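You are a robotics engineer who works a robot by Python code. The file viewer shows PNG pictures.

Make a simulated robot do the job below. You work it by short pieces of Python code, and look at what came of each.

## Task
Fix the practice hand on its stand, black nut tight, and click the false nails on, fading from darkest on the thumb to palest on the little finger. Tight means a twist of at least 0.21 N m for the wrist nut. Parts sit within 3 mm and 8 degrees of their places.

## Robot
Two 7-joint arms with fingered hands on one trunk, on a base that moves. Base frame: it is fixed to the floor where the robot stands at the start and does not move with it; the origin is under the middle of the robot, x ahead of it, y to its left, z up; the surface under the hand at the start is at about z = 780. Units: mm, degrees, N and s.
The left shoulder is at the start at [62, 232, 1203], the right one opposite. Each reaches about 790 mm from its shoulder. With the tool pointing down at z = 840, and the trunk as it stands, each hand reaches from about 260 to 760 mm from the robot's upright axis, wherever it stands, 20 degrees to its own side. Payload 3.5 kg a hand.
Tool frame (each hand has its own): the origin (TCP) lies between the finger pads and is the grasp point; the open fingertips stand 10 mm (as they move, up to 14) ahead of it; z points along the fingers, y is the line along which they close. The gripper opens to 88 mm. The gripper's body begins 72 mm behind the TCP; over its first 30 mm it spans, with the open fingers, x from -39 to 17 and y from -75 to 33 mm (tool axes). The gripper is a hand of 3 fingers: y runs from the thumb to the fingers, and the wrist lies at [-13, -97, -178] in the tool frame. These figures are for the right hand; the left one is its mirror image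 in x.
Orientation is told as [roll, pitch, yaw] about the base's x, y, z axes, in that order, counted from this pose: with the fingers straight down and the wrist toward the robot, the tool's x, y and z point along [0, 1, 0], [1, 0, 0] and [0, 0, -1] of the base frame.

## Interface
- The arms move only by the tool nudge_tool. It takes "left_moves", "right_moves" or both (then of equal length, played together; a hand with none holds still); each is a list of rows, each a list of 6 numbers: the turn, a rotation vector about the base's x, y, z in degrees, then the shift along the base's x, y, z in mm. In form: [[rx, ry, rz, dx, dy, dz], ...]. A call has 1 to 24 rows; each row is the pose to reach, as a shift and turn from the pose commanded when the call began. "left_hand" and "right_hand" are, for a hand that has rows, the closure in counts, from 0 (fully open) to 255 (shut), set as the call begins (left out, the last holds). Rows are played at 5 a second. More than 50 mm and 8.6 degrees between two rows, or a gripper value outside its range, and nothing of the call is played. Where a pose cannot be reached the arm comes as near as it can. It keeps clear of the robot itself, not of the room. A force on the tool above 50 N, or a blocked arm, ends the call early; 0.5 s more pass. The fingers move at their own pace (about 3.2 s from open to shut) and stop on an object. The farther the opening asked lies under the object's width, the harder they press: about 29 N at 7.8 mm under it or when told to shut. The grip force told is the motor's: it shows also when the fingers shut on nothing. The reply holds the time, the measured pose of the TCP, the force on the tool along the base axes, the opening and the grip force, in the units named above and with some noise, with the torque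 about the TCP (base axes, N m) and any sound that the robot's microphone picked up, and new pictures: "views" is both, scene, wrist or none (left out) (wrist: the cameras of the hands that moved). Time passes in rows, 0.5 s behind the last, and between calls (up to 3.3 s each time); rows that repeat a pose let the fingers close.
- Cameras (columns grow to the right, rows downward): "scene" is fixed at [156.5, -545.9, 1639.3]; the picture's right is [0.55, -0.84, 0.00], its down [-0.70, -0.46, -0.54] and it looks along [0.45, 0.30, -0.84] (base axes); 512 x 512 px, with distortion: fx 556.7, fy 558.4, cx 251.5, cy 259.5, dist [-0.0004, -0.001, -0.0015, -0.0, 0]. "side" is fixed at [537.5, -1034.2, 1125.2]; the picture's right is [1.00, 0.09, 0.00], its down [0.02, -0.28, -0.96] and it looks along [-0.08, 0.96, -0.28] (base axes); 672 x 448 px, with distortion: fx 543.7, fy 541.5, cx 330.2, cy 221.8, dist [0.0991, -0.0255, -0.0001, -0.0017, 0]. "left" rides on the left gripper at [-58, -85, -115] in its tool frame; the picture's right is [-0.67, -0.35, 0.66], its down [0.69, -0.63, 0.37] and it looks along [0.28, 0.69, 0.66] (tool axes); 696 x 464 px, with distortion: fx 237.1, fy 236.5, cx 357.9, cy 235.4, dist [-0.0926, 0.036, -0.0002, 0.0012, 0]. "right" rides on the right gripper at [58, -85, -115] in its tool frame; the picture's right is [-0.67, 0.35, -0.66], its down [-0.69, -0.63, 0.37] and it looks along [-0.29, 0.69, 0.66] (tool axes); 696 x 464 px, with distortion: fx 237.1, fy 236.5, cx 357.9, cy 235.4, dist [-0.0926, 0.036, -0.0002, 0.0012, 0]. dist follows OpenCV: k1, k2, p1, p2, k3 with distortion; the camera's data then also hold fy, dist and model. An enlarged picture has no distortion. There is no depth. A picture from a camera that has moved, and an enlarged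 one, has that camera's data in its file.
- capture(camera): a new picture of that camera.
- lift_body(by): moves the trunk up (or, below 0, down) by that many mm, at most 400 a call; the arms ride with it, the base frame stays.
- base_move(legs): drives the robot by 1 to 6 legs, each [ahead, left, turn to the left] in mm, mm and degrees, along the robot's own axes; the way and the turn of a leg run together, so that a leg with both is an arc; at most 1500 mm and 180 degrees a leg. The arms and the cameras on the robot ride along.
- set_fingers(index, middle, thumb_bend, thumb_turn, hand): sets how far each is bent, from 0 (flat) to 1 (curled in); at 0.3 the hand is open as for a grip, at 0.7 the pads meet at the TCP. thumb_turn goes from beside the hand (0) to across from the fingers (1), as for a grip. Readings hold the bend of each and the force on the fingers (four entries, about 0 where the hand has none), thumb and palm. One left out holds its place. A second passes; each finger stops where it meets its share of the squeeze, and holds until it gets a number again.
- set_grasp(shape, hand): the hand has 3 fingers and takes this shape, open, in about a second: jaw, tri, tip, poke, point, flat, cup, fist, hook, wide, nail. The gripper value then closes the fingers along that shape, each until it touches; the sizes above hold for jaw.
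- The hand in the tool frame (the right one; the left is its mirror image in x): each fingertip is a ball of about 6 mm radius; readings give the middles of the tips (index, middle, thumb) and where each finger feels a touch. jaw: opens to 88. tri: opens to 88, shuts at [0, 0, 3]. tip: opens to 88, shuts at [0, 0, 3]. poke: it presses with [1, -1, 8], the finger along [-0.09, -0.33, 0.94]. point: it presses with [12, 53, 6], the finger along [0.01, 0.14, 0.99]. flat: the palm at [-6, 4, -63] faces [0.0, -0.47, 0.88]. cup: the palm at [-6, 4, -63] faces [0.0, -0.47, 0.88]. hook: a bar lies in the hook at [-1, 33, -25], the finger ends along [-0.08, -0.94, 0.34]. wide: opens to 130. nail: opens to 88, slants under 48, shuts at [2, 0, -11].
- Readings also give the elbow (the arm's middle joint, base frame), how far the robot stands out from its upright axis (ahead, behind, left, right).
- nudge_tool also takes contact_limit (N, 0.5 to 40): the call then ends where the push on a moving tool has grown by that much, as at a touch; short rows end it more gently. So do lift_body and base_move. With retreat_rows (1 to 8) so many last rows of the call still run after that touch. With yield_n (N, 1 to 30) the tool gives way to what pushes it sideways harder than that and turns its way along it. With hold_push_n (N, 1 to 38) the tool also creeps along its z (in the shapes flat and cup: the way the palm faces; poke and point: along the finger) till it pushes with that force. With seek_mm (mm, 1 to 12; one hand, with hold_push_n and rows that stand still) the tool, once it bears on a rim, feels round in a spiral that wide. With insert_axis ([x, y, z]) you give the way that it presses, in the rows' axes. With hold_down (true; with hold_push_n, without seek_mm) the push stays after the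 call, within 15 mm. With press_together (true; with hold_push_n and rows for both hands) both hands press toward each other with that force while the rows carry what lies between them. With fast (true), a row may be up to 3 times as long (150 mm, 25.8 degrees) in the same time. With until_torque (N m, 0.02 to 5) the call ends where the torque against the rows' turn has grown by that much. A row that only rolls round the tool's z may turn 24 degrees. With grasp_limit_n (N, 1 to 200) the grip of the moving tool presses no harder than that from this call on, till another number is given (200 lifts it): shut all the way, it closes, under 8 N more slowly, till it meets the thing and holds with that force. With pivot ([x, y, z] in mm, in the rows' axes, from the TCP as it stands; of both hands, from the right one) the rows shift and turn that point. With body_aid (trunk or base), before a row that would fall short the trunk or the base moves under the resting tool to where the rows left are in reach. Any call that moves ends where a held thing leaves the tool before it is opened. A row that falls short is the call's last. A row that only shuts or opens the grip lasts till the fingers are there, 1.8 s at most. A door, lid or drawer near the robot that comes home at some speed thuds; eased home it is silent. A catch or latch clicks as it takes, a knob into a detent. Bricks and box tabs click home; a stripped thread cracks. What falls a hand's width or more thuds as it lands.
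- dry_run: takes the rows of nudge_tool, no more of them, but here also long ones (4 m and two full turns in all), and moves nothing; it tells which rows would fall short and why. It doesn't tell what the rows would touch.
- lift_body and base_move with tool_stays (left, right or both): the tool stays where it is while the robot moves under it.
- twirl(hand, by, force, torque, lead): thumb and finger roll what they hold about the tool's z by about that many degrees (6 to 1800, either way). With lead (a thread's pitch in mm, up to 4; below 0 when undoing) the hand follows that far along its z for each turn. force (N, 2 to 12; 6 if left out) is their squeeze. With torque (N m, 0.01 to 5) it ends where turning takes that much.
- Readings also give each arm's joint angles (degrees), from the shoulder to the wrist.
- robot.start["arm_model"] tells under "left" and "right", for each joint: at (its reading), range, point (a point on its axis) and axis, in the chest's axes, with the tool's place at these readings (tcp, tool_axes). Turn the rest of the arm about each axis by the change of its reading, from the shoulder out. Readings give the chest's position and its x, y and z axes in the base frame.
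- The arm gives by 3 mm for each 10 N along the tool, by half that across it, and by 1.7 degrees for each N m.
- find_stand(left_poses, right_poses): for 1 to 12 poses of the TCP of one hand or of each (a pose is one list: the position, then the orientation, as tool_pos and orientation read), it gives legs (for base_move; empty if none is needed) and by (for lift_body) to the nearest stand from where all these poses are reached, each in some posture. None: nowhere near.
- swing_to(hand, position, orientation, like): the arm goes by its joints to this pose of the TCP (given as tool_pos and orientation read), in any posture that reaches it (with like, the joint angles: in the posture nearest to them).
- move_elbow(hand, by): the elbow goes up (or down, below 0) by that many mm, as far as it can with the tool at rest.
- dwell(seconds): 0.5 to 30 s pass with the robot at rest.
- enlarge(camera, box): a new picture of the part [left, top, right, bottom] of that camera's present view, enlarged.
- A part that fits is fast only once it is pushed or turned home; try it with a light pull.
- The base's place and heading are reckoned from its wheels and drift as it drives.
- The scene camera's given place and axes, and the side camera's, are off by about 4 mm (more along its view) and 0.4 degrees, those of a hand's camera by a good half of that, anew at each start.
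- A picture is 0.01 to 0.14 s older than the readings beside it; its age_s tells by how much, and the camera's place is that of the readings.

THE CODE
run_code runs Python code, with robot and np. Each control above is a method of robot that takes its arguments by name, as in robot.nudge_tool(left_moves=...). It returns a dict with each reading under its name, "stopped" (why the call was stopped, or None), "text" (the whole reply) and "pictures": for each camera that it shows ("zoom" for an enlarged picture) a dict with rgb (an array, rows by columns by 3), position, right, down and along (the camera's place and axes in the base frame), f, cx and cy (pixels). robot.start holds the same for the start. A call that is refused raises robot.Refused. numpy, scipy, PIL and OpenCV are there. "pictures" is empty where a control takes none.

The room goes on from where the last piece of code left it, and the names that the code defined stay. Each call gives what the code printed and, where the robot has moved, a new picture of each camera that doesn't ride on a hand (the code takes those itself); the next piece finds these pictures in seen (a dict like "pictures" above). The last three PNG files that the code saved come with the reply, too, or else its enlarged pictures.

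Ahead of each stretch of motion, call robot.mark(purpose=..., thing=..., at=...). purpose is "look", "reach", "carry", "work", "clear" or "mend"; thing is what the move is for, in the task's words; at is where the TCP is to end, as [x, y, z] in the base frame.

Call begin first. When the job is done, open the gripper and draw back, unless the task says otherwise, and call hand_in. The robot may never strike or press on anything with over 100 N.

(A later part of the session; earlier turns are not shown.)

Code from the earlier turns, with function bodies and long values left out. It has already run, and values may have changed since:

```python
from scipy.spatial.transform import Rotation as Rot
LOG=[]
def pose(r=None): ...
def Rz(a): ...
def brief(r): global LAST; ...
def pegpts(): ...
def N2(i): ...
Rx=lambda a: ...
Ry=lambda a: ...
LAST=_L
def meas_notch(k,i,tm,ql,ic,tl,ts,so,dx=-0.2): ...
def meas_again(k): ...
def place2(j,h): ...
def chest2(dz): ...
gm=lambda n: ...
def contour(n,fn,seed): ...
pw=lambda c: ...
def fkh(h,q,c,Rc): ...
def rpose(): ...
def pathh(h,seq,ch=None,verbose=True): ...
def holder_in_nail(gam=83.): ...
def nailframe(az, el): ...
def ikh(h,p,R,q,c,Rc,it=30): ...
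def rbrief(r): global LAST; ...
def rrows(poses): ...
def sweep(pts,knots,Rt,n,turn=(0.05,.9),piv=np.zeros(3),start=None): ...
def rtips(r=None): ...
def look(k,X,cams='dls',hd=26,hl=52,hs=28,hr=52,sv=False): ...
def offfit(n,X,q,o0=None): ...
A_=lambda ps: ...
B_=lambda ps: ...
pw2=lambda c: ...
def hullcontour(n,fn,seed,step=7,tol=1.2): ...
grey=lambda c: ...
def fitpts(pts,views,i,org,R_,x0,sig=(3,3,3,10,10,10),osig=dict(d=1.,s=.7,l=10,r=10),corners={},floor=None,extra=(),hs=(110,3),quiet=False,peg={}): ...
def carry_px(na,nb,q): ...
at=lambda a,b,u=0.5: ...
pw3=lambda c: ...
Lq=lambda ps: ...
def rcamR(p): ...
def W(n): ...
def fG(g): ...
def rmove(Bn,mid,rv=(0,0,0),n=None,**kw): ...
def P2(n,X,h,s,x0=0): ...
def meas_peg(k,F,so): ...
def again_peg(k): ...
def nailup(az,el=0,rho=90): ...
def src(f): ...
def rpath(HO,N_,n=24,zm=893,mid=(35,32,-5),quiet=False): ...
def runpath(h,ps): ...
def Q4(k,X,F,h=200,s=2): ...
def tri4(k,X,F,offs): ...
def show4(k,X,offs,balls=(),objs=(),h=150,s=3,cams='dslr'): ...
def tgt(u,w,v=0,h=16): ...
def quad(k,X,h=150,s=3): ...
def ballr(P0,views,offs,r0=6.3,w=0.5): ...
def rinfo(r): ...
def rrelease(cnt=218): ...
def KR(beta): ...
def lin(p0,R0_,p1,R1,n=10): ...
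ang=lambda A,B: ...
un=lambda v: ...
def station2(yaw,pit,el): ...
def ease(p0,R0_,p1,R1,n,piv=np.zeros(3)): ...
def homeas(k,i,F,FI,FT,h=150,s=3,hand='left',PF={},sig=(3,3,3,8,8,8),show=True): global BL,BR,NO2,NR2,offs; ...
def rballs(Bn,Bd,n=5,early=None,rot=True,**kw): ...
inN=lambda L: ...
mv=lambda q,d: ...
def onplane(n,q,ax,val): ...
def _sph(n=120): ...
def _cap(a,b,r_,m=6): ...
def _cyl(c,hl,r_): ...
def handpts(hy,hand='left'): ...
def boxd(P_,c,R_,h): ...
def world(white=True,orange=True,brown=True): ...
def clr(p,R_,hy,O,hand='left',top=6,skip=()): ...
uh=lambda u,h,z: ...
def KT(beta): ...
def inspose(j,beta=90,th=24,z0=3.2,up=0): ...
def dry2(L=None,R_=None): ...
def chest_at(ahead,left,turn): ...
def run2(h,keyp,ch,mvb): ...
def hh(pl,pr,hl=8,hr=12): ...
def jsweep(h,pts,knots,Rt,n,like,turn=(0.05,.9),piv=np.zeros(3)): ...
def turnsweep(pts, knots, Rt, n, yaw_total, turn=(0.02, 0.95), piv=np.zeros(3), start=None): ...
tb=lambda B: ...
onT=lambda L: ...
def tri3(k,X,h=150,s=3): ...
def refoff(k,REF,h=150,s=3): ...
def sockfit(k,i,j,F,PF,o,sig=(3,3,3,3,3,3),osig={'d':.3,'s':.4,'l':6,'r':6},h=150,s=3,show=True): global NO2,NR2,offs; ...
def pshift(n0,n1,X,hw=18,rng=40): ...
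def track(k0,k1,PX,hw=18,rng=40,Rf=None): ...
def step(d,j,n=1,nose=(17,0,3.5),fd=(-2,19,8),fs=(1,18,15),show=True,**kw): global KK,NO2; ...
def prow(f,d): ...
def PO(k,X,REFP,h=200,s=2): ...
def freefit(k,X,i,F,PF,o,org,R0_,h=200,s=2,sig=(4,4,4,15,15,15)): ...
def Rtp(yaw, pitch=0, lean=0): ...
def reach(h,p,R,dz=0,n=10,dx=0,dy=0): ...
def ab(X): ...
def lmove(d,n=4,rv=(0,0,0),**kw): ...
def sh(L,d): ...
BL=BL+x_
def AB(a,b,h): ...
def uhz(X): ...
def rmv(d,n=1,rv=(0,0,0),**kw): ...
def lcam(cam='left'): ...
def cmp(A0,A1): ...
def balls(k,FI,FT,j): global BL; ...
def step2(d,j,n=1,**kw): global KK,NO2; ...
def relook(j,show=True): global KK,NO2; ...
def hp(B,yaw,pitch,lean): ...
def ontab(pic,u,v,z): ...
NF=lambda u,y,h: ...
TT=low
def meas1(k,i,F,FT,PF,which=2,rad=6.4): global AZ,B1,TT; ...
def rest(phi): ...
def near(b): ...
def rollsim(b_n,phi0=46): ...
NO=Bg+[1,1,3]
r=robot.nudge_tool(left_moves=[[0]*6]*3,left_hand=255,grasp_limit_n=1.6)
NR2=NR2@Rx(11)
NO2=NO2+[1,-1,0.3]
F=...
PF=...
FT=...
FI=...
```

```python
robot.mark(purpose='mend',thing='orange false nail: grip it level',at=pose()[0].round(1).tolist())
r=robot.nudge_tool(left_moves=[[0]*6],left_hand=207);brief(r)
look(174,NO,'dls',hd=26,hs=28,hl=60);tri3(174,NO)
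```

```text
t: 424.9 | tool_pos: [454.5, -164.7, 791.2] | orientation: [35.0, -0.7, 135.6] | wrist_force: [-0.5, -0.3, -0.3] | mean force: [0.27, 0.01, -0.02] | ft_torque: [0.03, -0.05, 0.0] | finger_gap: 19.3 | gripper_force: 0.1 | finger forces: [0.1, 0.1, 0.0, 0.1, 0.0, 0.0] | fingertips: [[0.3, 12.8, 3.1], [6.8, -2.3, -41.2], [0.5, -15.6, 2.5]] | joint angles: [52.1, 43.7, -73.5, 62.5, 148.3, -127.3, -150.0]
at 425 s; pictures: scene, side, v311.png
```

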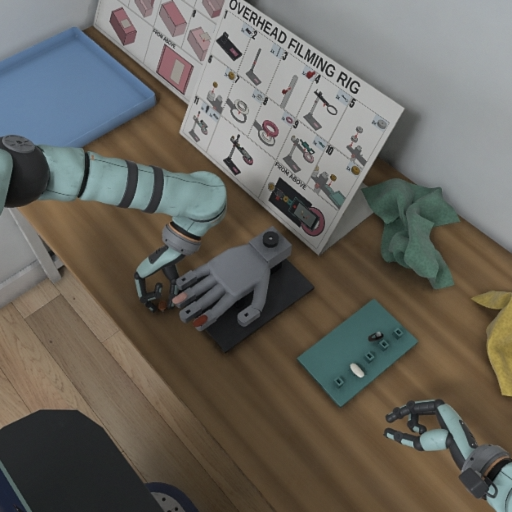

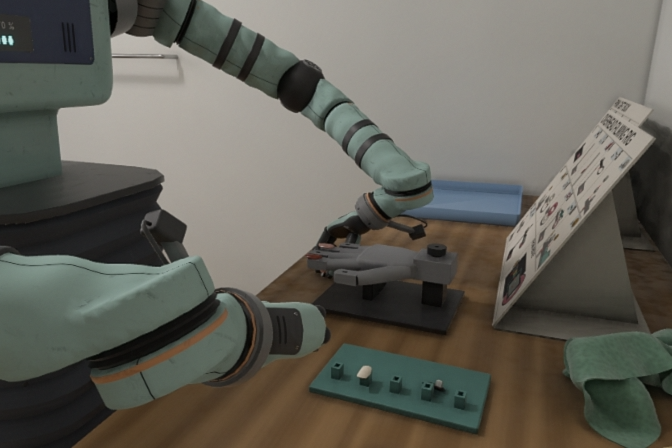

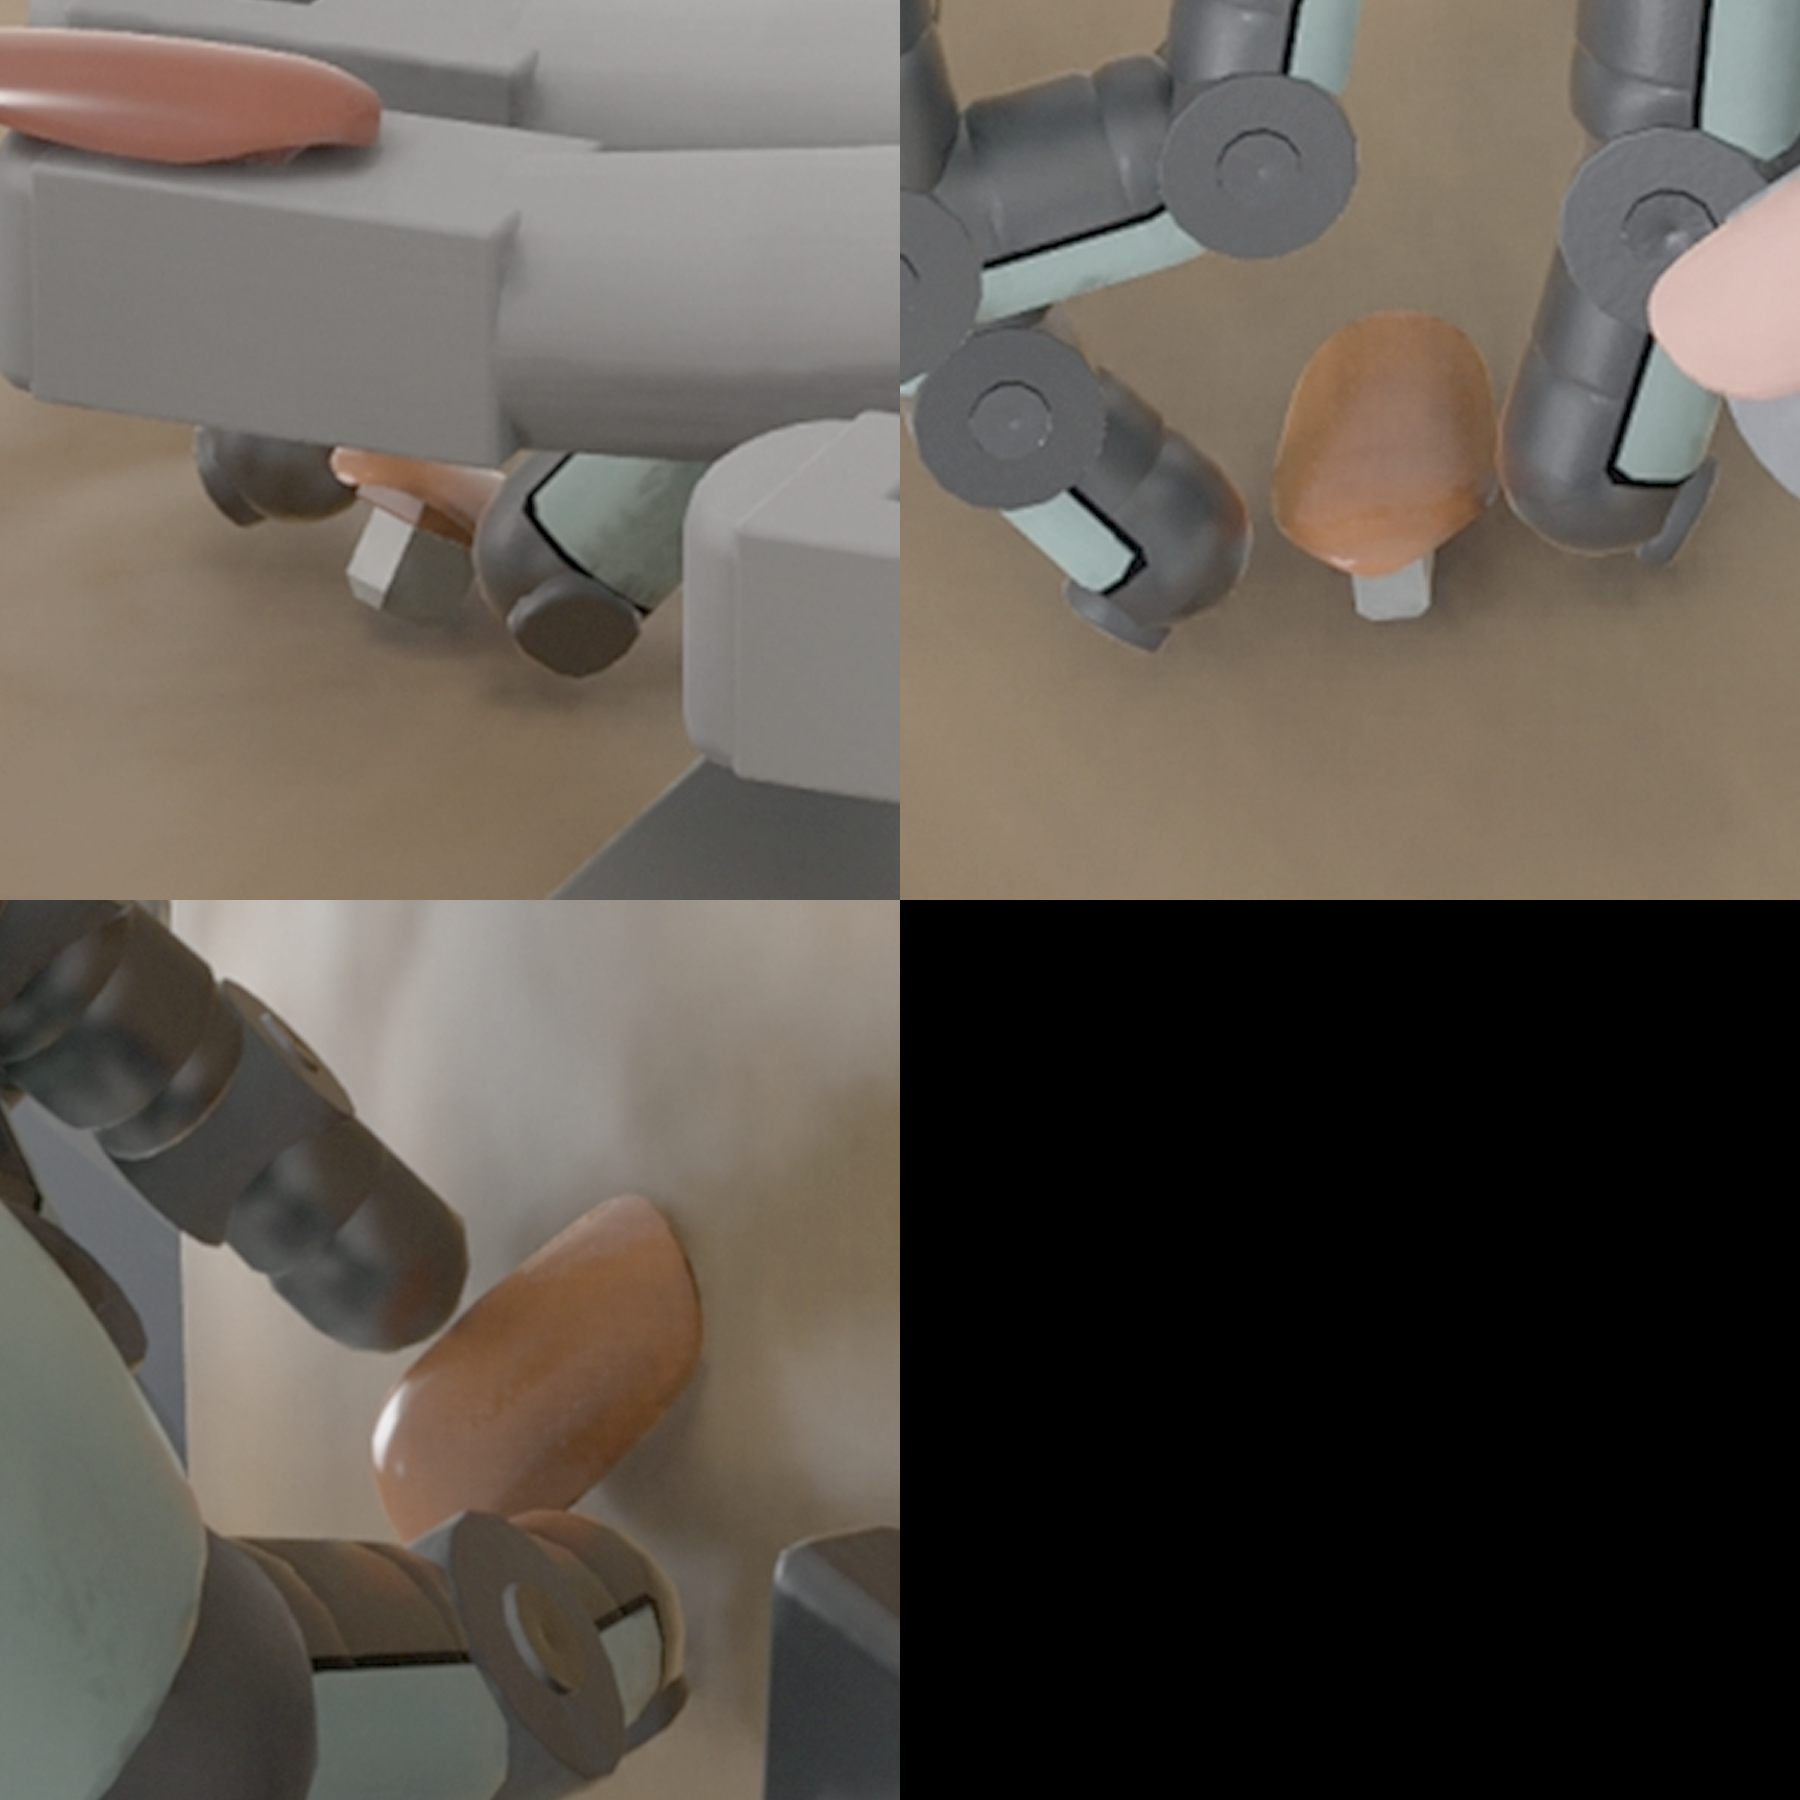

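```python
NR2=Rz(39)@Ry(27.5);NO2=np.array([453.3,-165.2,783.6])
F={'d':[(330,460),(340,481)],
's':[(1405,311),(1455,325),(1485,375),(1497,440),(1495,495),(1440,545),(1385,576),(1335,568),(1285,535),(1272,490),(1283,415),(1310,352),(1355,319)],
'l':[(630,1194),(665,1212),(690,1260),(702,1320),(688,1375),(635,1445),(575,1503),(570,1232),(490,1295),(415,1365),(373,1440),(382,1500),(402,1538)]}
PF={'d':[(365,522),(346,573),(358,600),(440,627),(466,608)],'s':[(1353,585),(1358,613),(1374,621),(1420,616),(1430,595)]}
FT={'s':[(1502,440),(1501,482),(1520,520),(1555,545),(1598,554),(1634,551)],'l':[(557,1510),(607,1521),(647,1551),(677,1596),(686,1646)],'d':[(487,507),(472,547),(475,585),(497,624)]}
FI={'s':[(1228,472),(1249,510),(1251,555),(1236,592),(1203,617),(1175,624)],'l':[(460,1218),(469,1264),(461,1307),(433,1335),(393,1351),(353,1347)],'d':[(270,512),(300,521),(335,516),(355,502)]}
homeas(174,0,F,FI,FT,PF=PF,sig=(2,2,1,3,2,5));print(NO2,Rot.from_matrix(NR2).as_euler('xyz',degrees=True),BL[:,2]-TT)
```

```text
nail [ 0.12  0.23 -0.21  0.06 -0.16  0.95] peg tip [ 0.14  0.24 -6.21] cost 21.0 {'d174_n': [-1.7, 1.9], 's174_n': [-0.0, 0.5], 'l174_n': [-4.8, 15.8]}
(np.float64(5.73), np.float64(0.48)) (np.float64(6.43), np.float64(0.24)) 
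balls in nail [[ -1.94  13.98   1.75]
 [  0.33 -14.04   2.98]] 
read [[ -4.38  12.51   1.56]
 [ -1.99 -15.74   3.42]]
balls in tool [[ -1.8   14.05   5.  ]
 [ -1.59 -14.1    5.02]]
nail in left tool [-2.82  0.04  7.24] [ 2.84 -7.88 -4.89]
nail in right tool [144.65 147.14 375.85] [ 45.   -66.26  96.76]
[ 453.16 -165.01  783.36] [ 0.56 27.33 40.07] [8.88 8.69]
at 425 s; pictures: v312.png
```

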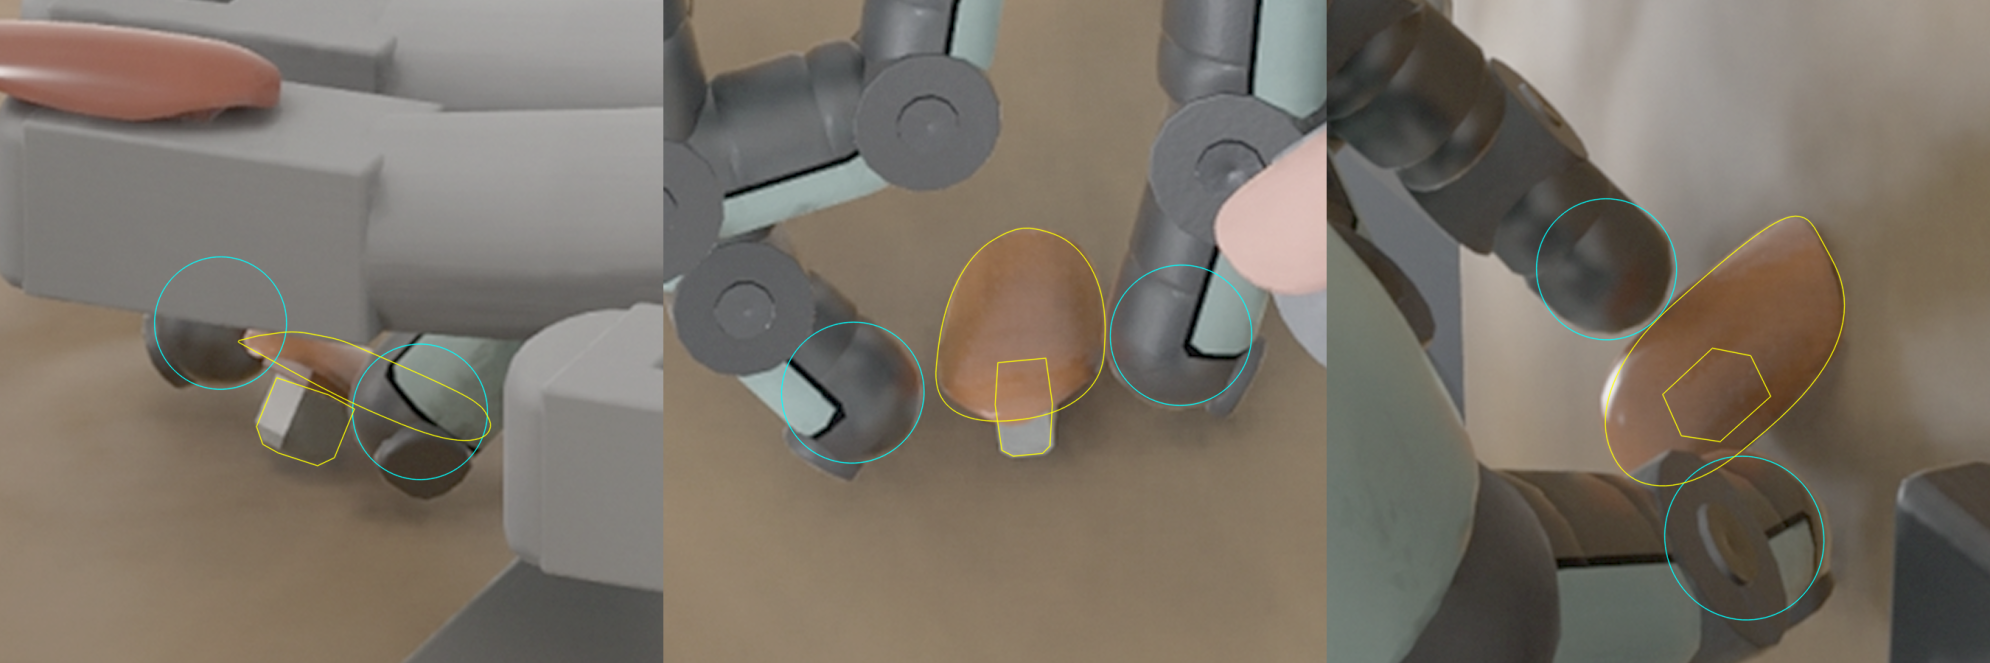

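```python
r=robot.nudge_tool(left_moves=[[0]*6],left_hand=255,grasp_limit_n=1.6);brief(r)
look(175,NO,'dls',hd=26,hs=28,hl=60);tri3(175,NO)
```

```text
t: 426.0 | tool_pos: [454.5, -164.6, 791.2] | orientation: [35.0, -0.7, 135.6] | wrist_force: [0.4, -0.1, 0.5] | mean force: [-0.01, 0.03, 0.55] | ft_torque: [-0.01, -0.02, -0.02] | finger_gap: 8.9 | gripper_force: 1.6 | finger forces: [1.1, 0.1, 0.0, 0.1, 1.0, 0.1] | fingertips: [[-0.3, 8.4, 3.2], [6.7, -2.9, -42.5], [-0.2, -9.7, 2.3]] | touch: [[-1.4, 5.9, 4.2], -, [-0.5, -3.9, 5.8]] | joint angles: [52.1, 43.7, -73.5, 62.5, 148.3, -127.3, -150.0]
at 426 s; pictures: scene, side, v313.png
```

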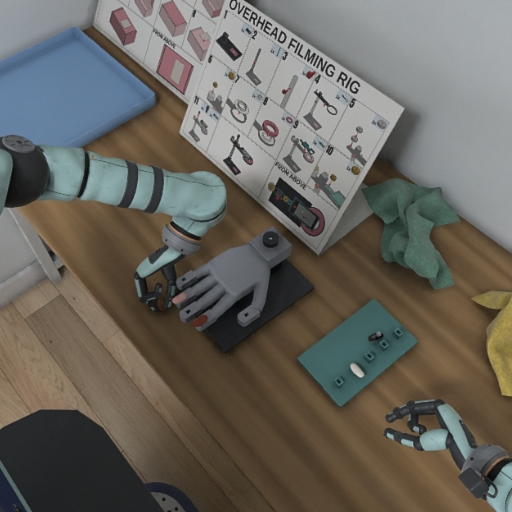

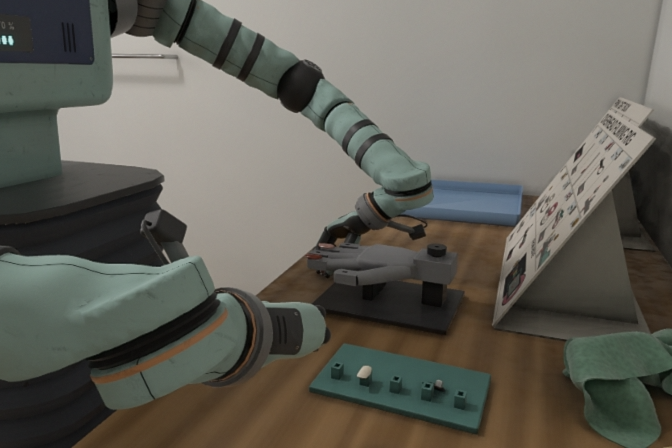

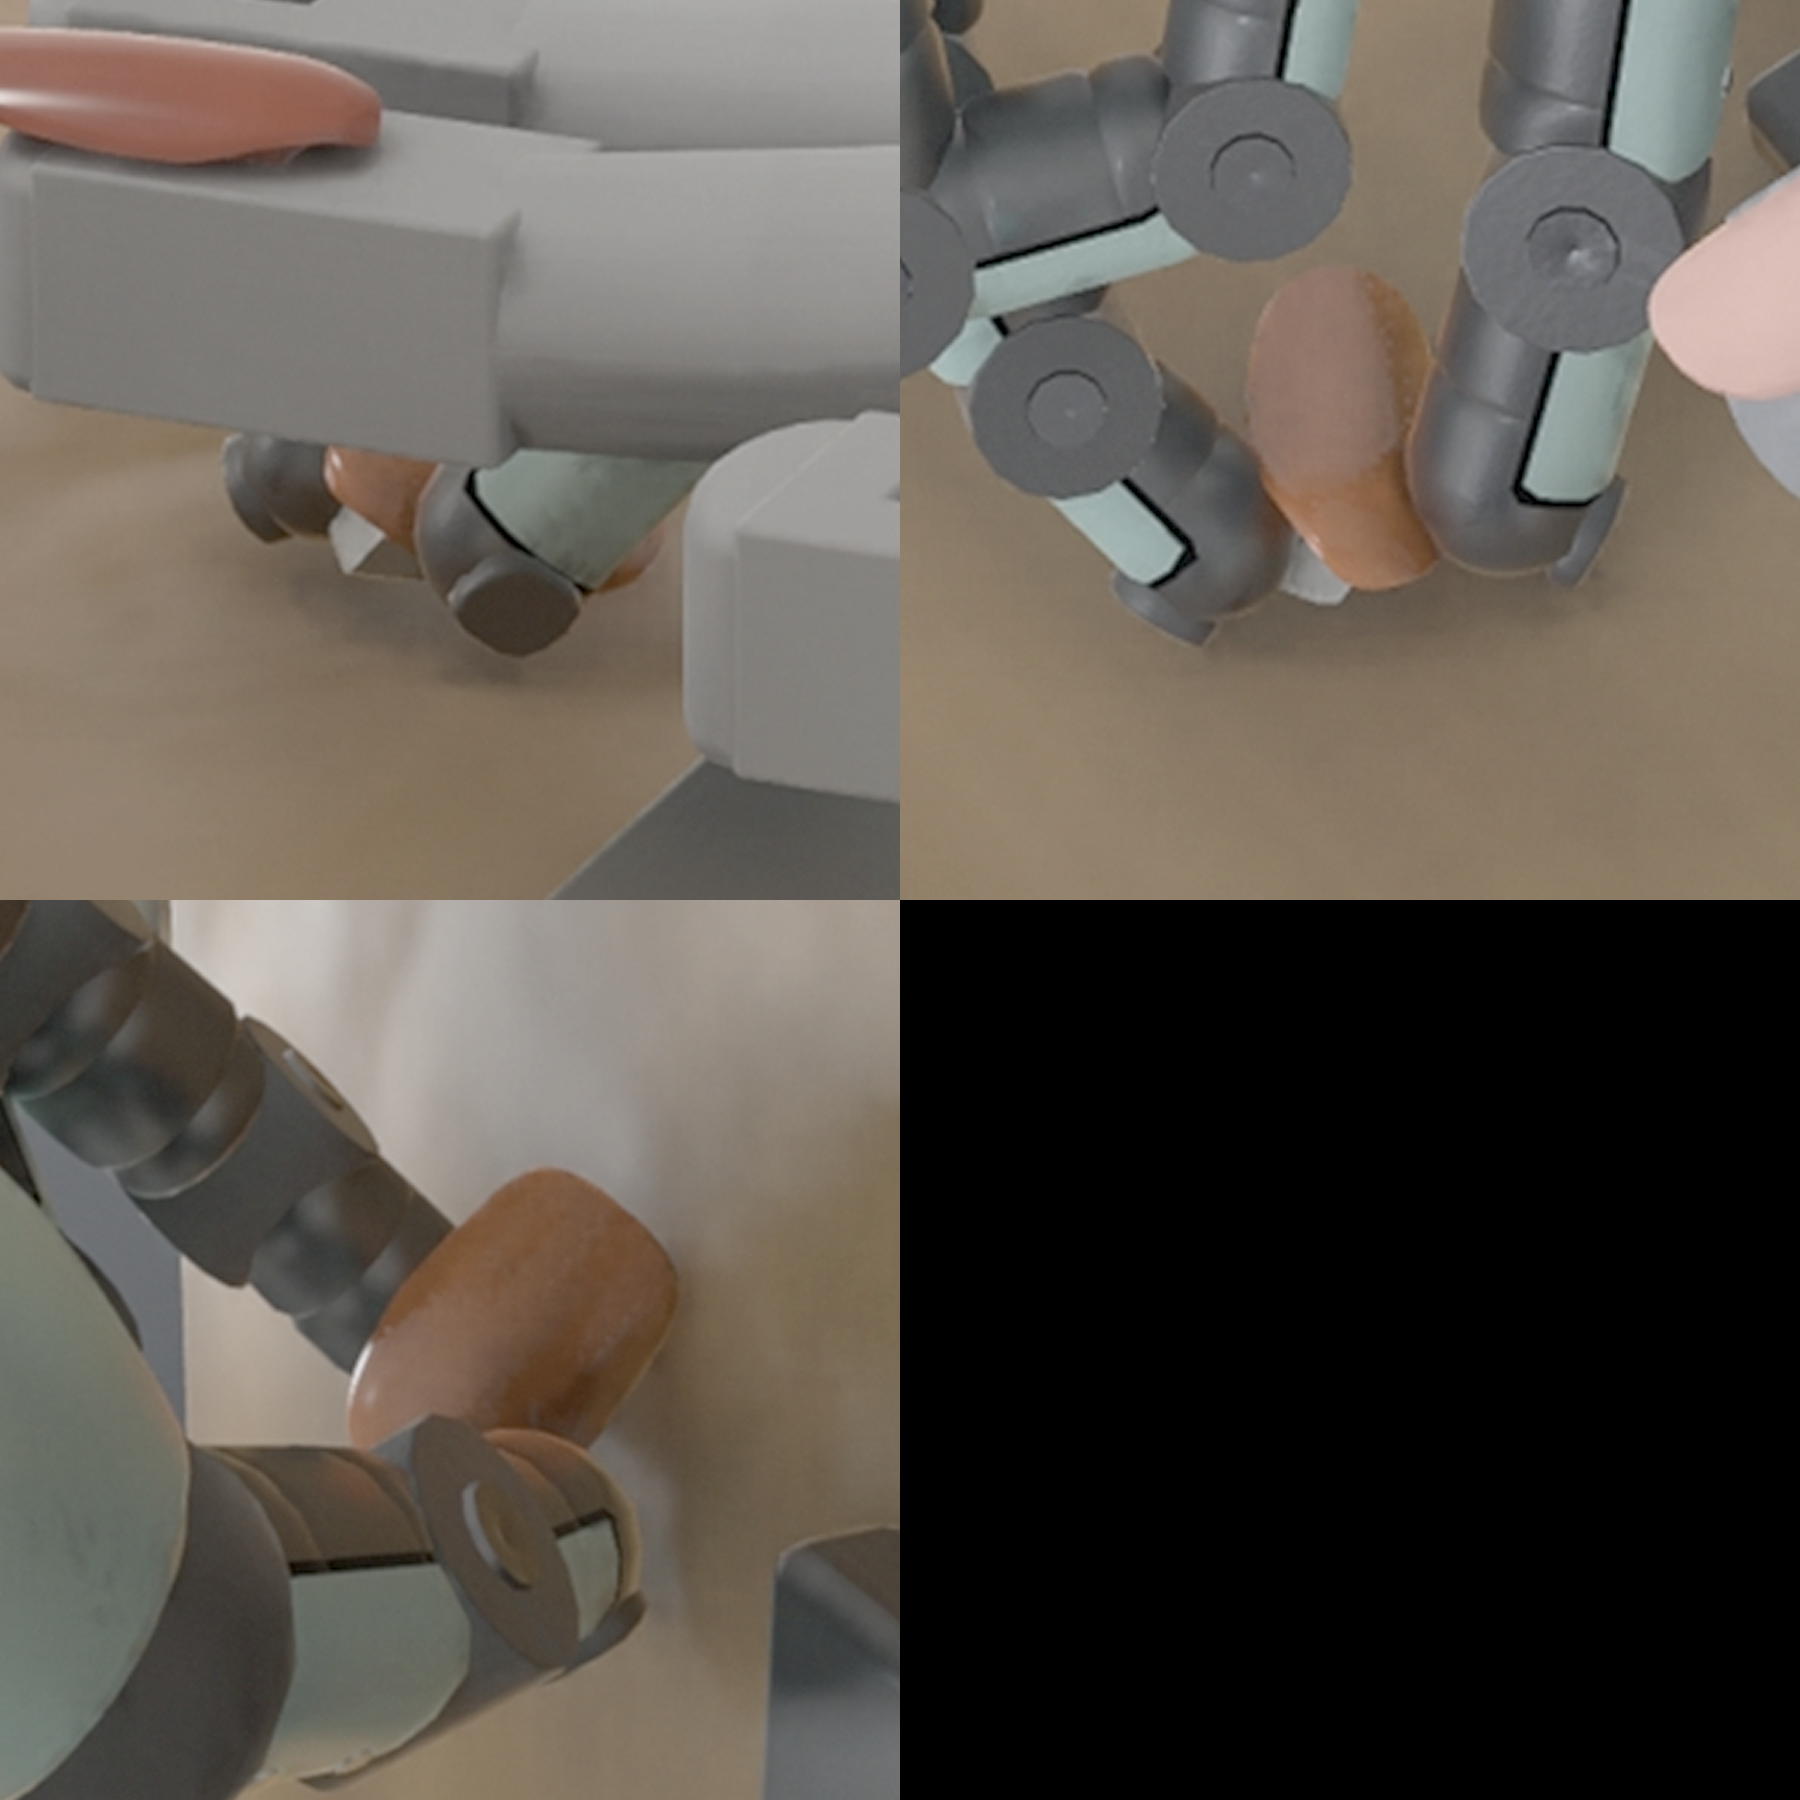

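```python
S174=(NO2.copy(),NR2.copy(),BL.copy())
NR2=NR2@Rx(33);NO2=NO2+[-.5,1,0.3]
F={'d':[(327,455),(328,485),(345,505),(662,540),(645,575),(610,592)],
's':[(1335,265),(1385,280),(1415,315),(1429,355),(1436,560),(1410,582),(1370,590),(1335,572),(1290,522),(1258,455),(1248,385),(1260,322),(1295,275)],
'l':[(548,1168),(590,1183),(645,1225),(678,1280),(672,1330),(640,1385),(600,1440),(505,1182),(460,1222),(390,1305),(348,1400),(352,1440)]}
PF={'d':[(329,530),(335,560),(345,574),(405,578)],'s':[(1283,590),(1305,601),(1338,604)]}
FT={'s':[(1414,510),(1433,542),(1468,566),(1510,575),(1546,571)],'l':[(515,1428),(565,1439),(605,1469),(635,1514),(644,1564)],'d':[(430,482),(415,522),(418,560),(440,600)]}
FI={'s':[(1296,548),(1285,582),(1254,609),(1224,617)],'l':[(322,1355),(338,1368),(350,1374)],'d':[(284,528),(305,537),(325,539)]}
homeas(175,0,F,FI,FT,PF=PF,sig=(2,2,2,10,8,8));print(NO2,Rot.from_matrix(NR2).as_euler('xyz',degrees=True),BL[:,2]-TT,(NO2+pegpts()@NR2.T)[:,2].min()-TT,(NO2+N2(0)@NR2.T)[:,2].min()-TT)
```

```text
nail [ 0.31  1.52 -0.24  3.43 -7.09  6.  ] peg tip [ 1.01  1.95 -6.18] cost 18.4 {'d175_n': [-1.7, 1.9], 's175_n': [-0.1, 0.6], 'l175_n': [-5.9, 15.4]}
(np.float64(5.67), np.float64(0.28)) (np.float64(6.54), np.float64(0.33)) 
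balls in nail [[-1.85  7.24 -4.27]
 [-0.4  -7.73  7.81]] 
read [[-3.57  5.29 -2.52]
 [-2.05 -8.26  9.42]]
balls in tool [[-1.77 10.88  5.3 ]
 [-1.75 -8.41  5.17]]
nail in left tool [-3.29  2.44  6.05] [ 38.88 -17.84   1.66]
nail in right tool [146.71 146.97 377.62] [ 73.8  -42.01 121.46]
[ 452.2  -162.58  784.08] [37.78 18.11 41.17] [8.62 8.53] 1.0565578587485334 0.005695175941013986
at 426 s; pictures: v314.png
```

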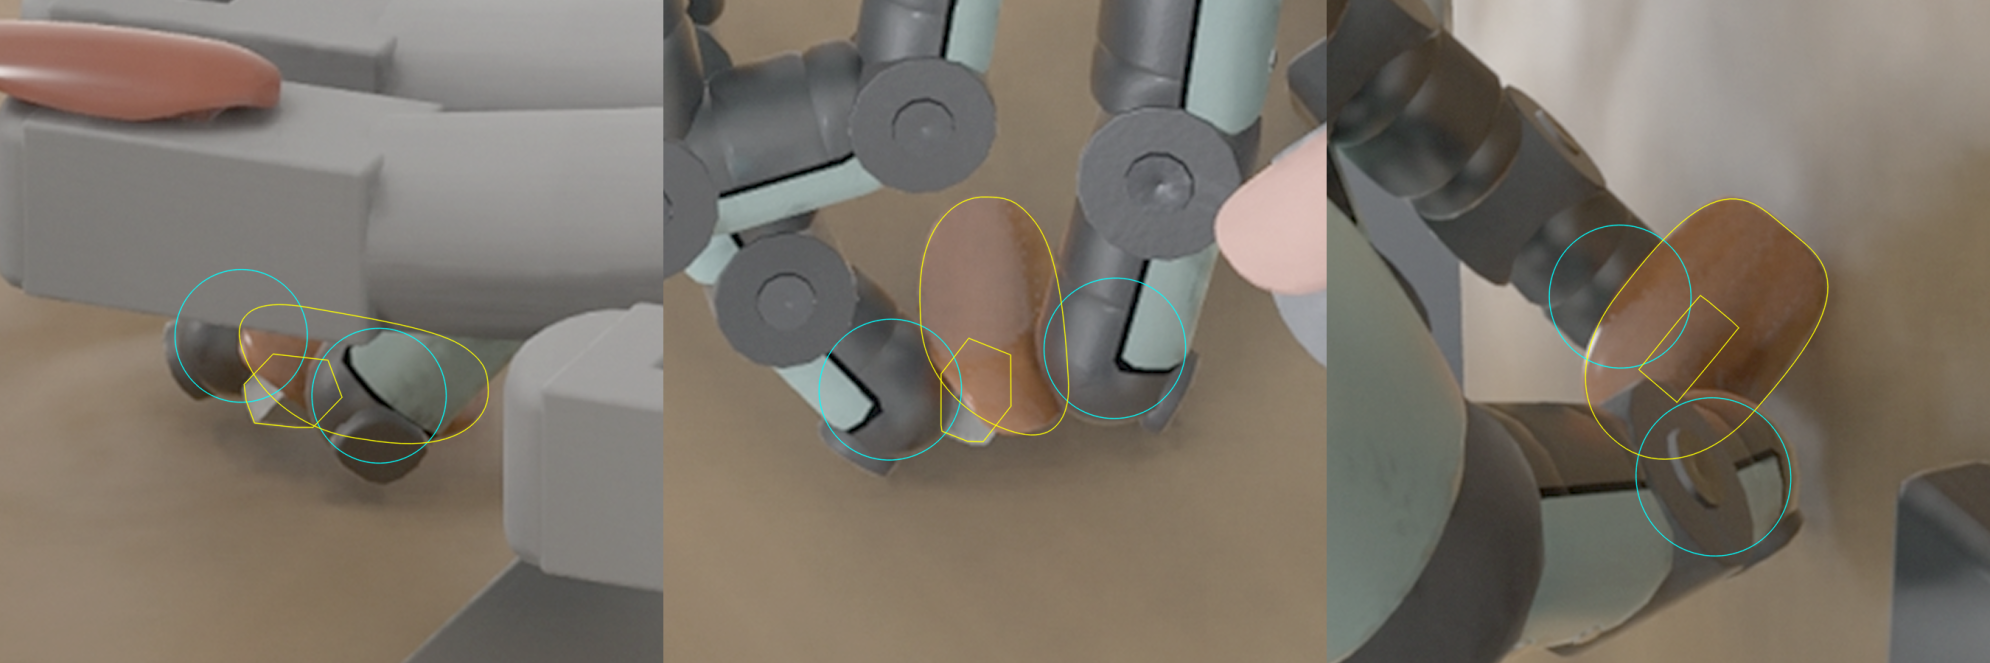

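```python
import re
print(set((r.get('left_shape'),r.get('right_shape')) for r in LOG),[k for k in LOG[-1] if 'shape' in k or 'bend' in k])
for i in list(range(8,34))+list(range(40,58)):
    r=LOG[i];print(i,r.get('left_shape'),r['t'],r['left_tool_pos'],r['left_finger_gap'],r.get('left_finger forces'),[r['left_fingertips'][j] for j in(0,2)],r.get('left_touch'))
print(LAST['text'])
```

```text
{('tip', 'jaw'), ('tip', 'tip'), ('nail', 'jaw'), ('nail', 'tip'), ('jaw', 'jaw'), ('tri', 'jaw')} ['left_shape', 'left_bend', 'right_shape', 'right_bend']
8 jaw 29.4 [544.5, -445.6, 838.2] 68.0 [0.0, 0.0, 0.0, 0.0, 0.0, 0.1] [[-5.6, 40.0, 4.1], [0.4, -41.6, 1.6]] None
9 tip 30.3 [544.5, -445.6, 838.2] 75.6 [0.1, 0.0, 0.0, 0.1, 0.0, 0.1] [[0.6, 49.5, 1.2], [0.0, -50.5, 0.5]] None
10 tip 36.7 [543.3, -439.7, 799.9] 45.6 [0.1, 0.0, 0.0, 0.1, 0.0, 0.0] [[0.3, 29.2, 3.4], [-0.4, -30.8, 2.8]] None
11 tip 37.6 [543.0, -444.4, 798.7] 34.8 [0.0, 0.0, 0.0, 0.0, 0.1, 0.1] [[0.3, 21.9, 2.9], [0.0, -22.9, 2.4]] None
12 tip 38.9 [543.0, -444.3, 798.6] 23.6 [9.6, 0.0, 0.1, 0.1, 9.5, 0.0] [[0.4, 16.9, 3.0], [-0.4, -16.8, 2.2]] [[0.1, 14.2, 3.9], None, [-0.3, -13.2, 2.6]]
13 tip 42.5 [625.1, -264.6, 894.6] 22.6 [9.0, 0.0, 0.0, 0.0, 9.0, 0.0] [[0.4, 16.9, 3.0], [1.5, -16.5, 2.3]] [[-0.2, 14.2, 3.0], None, [1.0, -13.3, 2.2]]
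14 tip 43.4 [625.5, -267.3, 885.8] 22.6 [9.1, 0.0, 0.0, 0.0, 9.0, 0.1] [[0.4, 16.9, 3.0], [1.5, -16.5, 2.3]] [[-0.1, 13.6, 2.5], None, [0.7, -13.1, 1.6]]
15 tip 46.1 [626.2, -267.0, 877.1] 22.7 [9.8, 0.0, 0.0, 0.0, 9.7, 0.0] [[0.4, 16.9, 3.0], [1.5, -16.5, 2.3]] [[0.0, 13.8, 3.0], None, [0.8, -13.2, 2.4]]
16 tip 89.9 [628.1, -265.8, 875.0] 31.2 [0.0, 0.1, 0.0, 0.0, 0.0, 0.1] [[-1.4, 22.5, 2.8], [2.3, -21.6, 2.8]] None
17 tip 152.7 [625.6, -254.2, 875.5] 6.2 [4.1, 0.1, 0.0, 0.0, 3.6, 0.1] [[-3.9, -0.8, 1.6], [1.5, -13.5, 1.2]] [[-6.9, -4.3, 1.9], None, [-2.5, -13.3, 0.4]]
18 tip 155.9 [627.5, -278.0, 900.1] 50.6 [0.0, 0.0, 0.0, 0.0, 0.0, 0.0] [[-0.3, 29.5, 3.2], [-0.5, -32.4, 2.8]] None
19 tri 156.8 [626.4, -279.9, 899.7] 81.4 [0.1, 0.0, 0.1, 0.0, 0.0, 0.0] [[-6.8, 49.1, 1.9], [0.1, -49.1, 0.6]] None
20 tri 158.5 [629.6, -273.5, 875.5] 40.4 [0.1, 0.0, 0.0, 0.0, 0.1, 0.1] [[-6.5, 25.8, 4.1], [0.0, -26.9, 1.9]] None
21 tri 160.9 [628.5, -273.1, 874.5] 15.9 [17.9, 18.1, 0.0, 0.0, 28.3, 0.0] [[-6.2, 14.6, 3.4], [0.1, -16.8, 2.3]] [[-4.3, 13.0, 4.1], [3.4, 12.1, 2.4], [-0.7, -13.9, 2.6]]
22 tri 166.7 [628.2, -273.3, 874.4] 16.4 [16.4, 18.2, 0.1, 0.0, 26.2, 0.1] [[-5.8, 15.4, 3.7], [2.1, -16.5, 2.4]] [[-3.5, 14.3, 4.6], [5.8, 12.2, 3.7], [1.8, -13.8, 2.6]]
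23 tri 168.5 [627.2, -272.4, 873.4] 15.3 [11.1, 10.8, 0.1, 0.1, 23.4, 0.0] [[-12.2, 14.6, 3.9], [2.5, -14.8, 1.0]] [[-11.0, 11.9, 4.2], [8.1, 10.5, 3.2], [0.9, -13.1, 0.8]]
24 tri 172.8 [629.1, -274.0, 873.4] 16.2 [17.4, 22.5, 0.0, 0.1, 28.9, 0.1] [[-5.0, 16.8, 4.0], [-3.2, -16.2, 2.5]] [[-4.0, 13.7, 3.5], [7.4, 11.7, 3.4], [-2.4, -13.0, 1.9]]
25 tri 175.6 [612.3, -312.7, 904.0] 40.9 [0.0, 0.0, 0.0, 0.0, 0.0, 0.0] [[-6.2, 25.9, 2.5], [-0.1, -27.1, 2.2]] None
26 tri 178.3 [562.0, -509.7, 824.1] 22.7 [0.0, 0.0, 0.0, 0.1, 0.1, 0.0] [[-7.0, 17.8, 3.3], [0.2, -19.0, 3.1]] None
27 tri 179.6 [566.3, -505.8, 808.9] 22.7 [0.0, 0.0, 0.0, 0.0, 0.0, 0.0] [[-7.0, 17.8, 3.3], [0.2, -19.0, 3.1]] None
28 tri 180.8 [565.3, -506.7, 806.8] 11.6 [3.3, 3.0, 0.0, 0.0, 6.7, 0.1] [[-7.0, 13.9, 3.4], [-0.5, -11.0, 2.3]] [[-6.4, 8.8, 2.8], [5.5, 6.8, 1.4], [-1.5, -7.1, 2.3]]
29 tri 182.4 [560.9, -496.5, 863.2] 0.0 [0.0, 0.0, 0.0, 0.0, 0.0, 0.0] [[-7.0, 1.3, 3.1], [-0.5, -4.4, 3.5]] None
30 tip 194.2 [627.5, -529.5, 819.0] 22.9 [0.1, 0.0, 0.0, 0.0, 0.1, 0.0] [[0.3, 16.9, 3.6], [0.4, -18.1, 2.9]] None
31 tip 195.4 [629.0, -530.1, 807.1] 22.9 [0.0, 0.0, 0.0, 0.0, 0.0, 0.0] [[0.3, 16.9, 3.6], [0.4, -18.1, 2.9]] None
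32 tip 196.7 [628.9, -530.0, 807.2] 10.8 [3.8, 0.1, 0.1, 0.1, 4.3, 0.0] [[-0.3, 11.3, 3.1], [0.1, -11.0, 1.8]] [[-1.4, 6.7, 3.6], None, [-0.1, -7.7, 3.5]]
33 tip 197.6 [629.1, -530.4, 811.2] 10.9 [3.9, 0.0, 0.0, 0.0, 3.9, 0.0] [[-0.3, 11.3, 3.1], [0.1, -11.0, 1.8]] [[-1.3, 6.6, 2.9], None, [0.1, -5.1, 3.5]]
40 tip 216.7 [501.5, -488.0, 817.0] 22.0 [0.0, 0.1, 0.0, 0.1, 0.0, 0.1] [[0.2, 16.4, 2.8], [0.0, -17.4, 2.2]] None
41 tip 217.8 [499.5, -487.4, 805.8] 22.0 [0.1, 0.1, 0.1, 0.0, 0.0, 0.0] [[0.2, 16.4, 2.8], [0.0, -17.4, 2.2]] None
42 tip 219.1 [499.4, -487.1, 805.7] 8.9 [4.9, 0.1, 0.1, 0.0, 3.8, 0.0] [[-0.2, 11.5, 3.6], [-0.2, -11.8, 2.6]] [[-1.4, 7.5, 4.3], None, [0.1, -6.5, 3.4]]
43 tip 220.8 [498.6, -487.4, 826.5] 0.0 [0.0, 0.1, 0.1, 0.1, 0.0, 0.0] [[-0.5, 4.7, 4.1], [0.0, -5.9, 3.0]] None
44 tip 223.2 [498.2, -486.9, 806.0] 21.6 [0.0, 0.0, 0.1, 0.0, 0.1, 0.0] [[0.4, 15.9, 2.8], [0.5, -18.1, 2.1]] None
45 tip 223.8 [497.7, -488.7, 805.6] 21.6 [0.1, 0.0, 0.1, 0.0, 0.0, 0.0] [[0.4, 15.9, 2.8], [0.5, -18.1, 2.1]] None
46 tip 225.1 [497.6, -488.6, 805.7] 9.0 [3.0, 0.0, 0.0, 0.0, 3.3, 0.0] [[-1.7, 9.4, 3.1], [-0.3, -12.2, 2.9]] [[-1.1, 5.9, 0.7], None, [-0.9, -6.9, 2.3]]
47 tip 226.2 [498.4, -487.7, 810.3] 6.6 [3.1, 0.0, 0.0, 0.0, 3.1, 0.0] [[-1.3, 9.1, 4.2], [0.1, -11.0, 2.2]] [[-1.9, 4.8, 0.4], None, [-1.3, -7.0, 1.3]]
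48 tip 226.9 [497.4, -486.2, 809.7] 9.8 [0.5, 0.0, 0.0, 0.0, 0.0, 0.0] [[-0.5, 11.3, 3.2], [0.0, -13.2, 3.0]] [[-1.6, 6.6, 7.0], None, None]
49 tip 228.5 [505.3, -489.5, 815.6] 11.0 [0.0, 0.0, 0.0, 0.0, 0.1, 0.0] [[0.1, 12.4, 3.3], [0.0, -13.2, 3.0]] None
50 tip 230.7 [593.1, -522.1, 820.4] 18.0 [0.0, 0.1, 0.0, 0.0, 0.0, 0.0] [[0.0, 15.2, 2.7], [-0.5, -16.9, 2.9]] None
51 tip 231.9 [596.4, -518.4, 805.6] 18.0 [0.0, 0.1, 0.1, 0.1, 0.1, 0.0] [[0.0, 15.2, 2.7], [-0.5, -16.9, 2.9]] None
52 tip 232.9 [596.3, -518.4, 805.5] 7.6 [2.0, 0.0, 0.0, 0.1, 2.1, 0.0] [[-0.3, 10.9, 4.3], [0.2, -11.5, 3.5]] [[-1.3, 7.2, 3.0], None, [-1.0, -5.6, 2.2]]
53 tip 233.7 [596.5, -517.2, 809.5] 8.1 [2.1, 0.0, 0.1, 0.1, 2.1, 0.0] [[-0.3, 10.9, 4.3], [0.0, -11.2, 1.7]] [[-0.7, 7.6, 2.9], None, [-0.4, -5.9, 0.6]]
54 tip 234.5 [597.5, -517.2, 816.2] 8.1 [2.1, 0.1, 0.0, 0.0, 2.1, 0.0] [[-0.3, 10.9, 4.3], [0.0, -11.2, 1.7]] [[-1.0, 7.9, 3.0], None, [-1.4, -5.8, 1.1]]
55 tip 239.5 [465.3, -206.0, 861.7] 8.1 [2.0, 0.0, 0.1, 0.0, 1.9, 0.0] [[-0.3, 10.9, 4.3], [0.0, -11.2, 1.7]] [[-1.0, 6.7, 3.3], None, [-0.9, -5.9, 0.9]]
56 tip 240.4 [465.6, -207.6, 858.4] 8.1 [2.0, 0.0, 0.0, 0.0, 2.0, 0.0] [[-0.3, 10.9, 4.3], [0.0, -11.2, 1.7]] [[-0.7, 7.4, 3.1], None, [-1.4, -5.9, 0.4]]
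57 tip 242.1 [463.7, -209.6, 855.4] 8.2 [0.8, 0.0, 0.0, 0.0, 2.7, 0.0] [[-0.2, 10.0, 4.1], [-0.3, -9.7, 1.7]] [[-0.6, 6.1, 0.3], None, [0.0, -7.6, 5.1]]
t: 426.0
left_tool_pos: [454.5, -164.6, 791.2]
left_orientation: [35.0, -0.7, 135.6]
left_wrist_force: [0.4, -0.1, 0.5]
left_mean force: [-0.01, 0.03, 0.55]
left_ft_torque: [-0.01, -0.02, -0.02]
left_finger_gap: 8.9
left_gripper_force: 1.6
left_shape: tip
left_bend: [0.67, 0.95, 0.67, 1.0]
left_finger forces: [1.1, 0.1, 0.0, 0.1, 1.0, 0.1]
left_fingertips: [[-0.3, 8.4, 3.2], [6.7, -2.9, -42.5], [-0.2, -9.7, 2.3]]
left_touch: [[-1.4, 5.9, 4.2], -, [-0.5, -3.9, 5.8]]
left_joint angles: [52.1, 43.7, -73.5, 62.5, 148.3, -127.3, -150.0]
left_elbow: [396.1, -12.5, 1092.4]
right_tool_pos: [450.9, -581.4, 885.6]
right_orientation: [56.0, 4.8, 19.2]
right_wrist_force: [1.4, -0.1, 0.2]
right_mean force: [-0.05, 0.09, -0.05]
right_ft_torque: [0.01, -0.01, 0.01]
right_finger_gap: 7.1
right_gripper_force: 0.1
right_shape: tip
right_bend: [0.67, 0.93, 0.68, 1.0]
right_finger forces: [0.1, 0.0, 0.0, 0.1, 0.0, 0.0]
right_fingertips: [[1.0, 7.5, 3.0], [-7.0, -2.5, -40.1], [0.1, -11.0, 1.9]]
right_joint angles: [34.5, 41.1, -34.7, 72.7, 131.8, -72.8, 9.7]
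right_elbow: [133.9, -766.8, 1038.1]
left joints allow a turn about the tool's z of: [40.0, -20.0]
trunk travel left (down, up): [-302.0, 152.0]
robot x, y, heading: [36.9, -320.5, -15.2]
stands out: [544.0, 257.0, 454.0, 482.0]
chest position: [30.7, -319.0, 1226.9]
chest axes: [[0.9632, -0.2608, -0.0654], [0.2614, 0.9652, 0.0], [0.0631, -0.0171, 0.9979]]
at 426 s; pictures: none, as the robot has not moved
```

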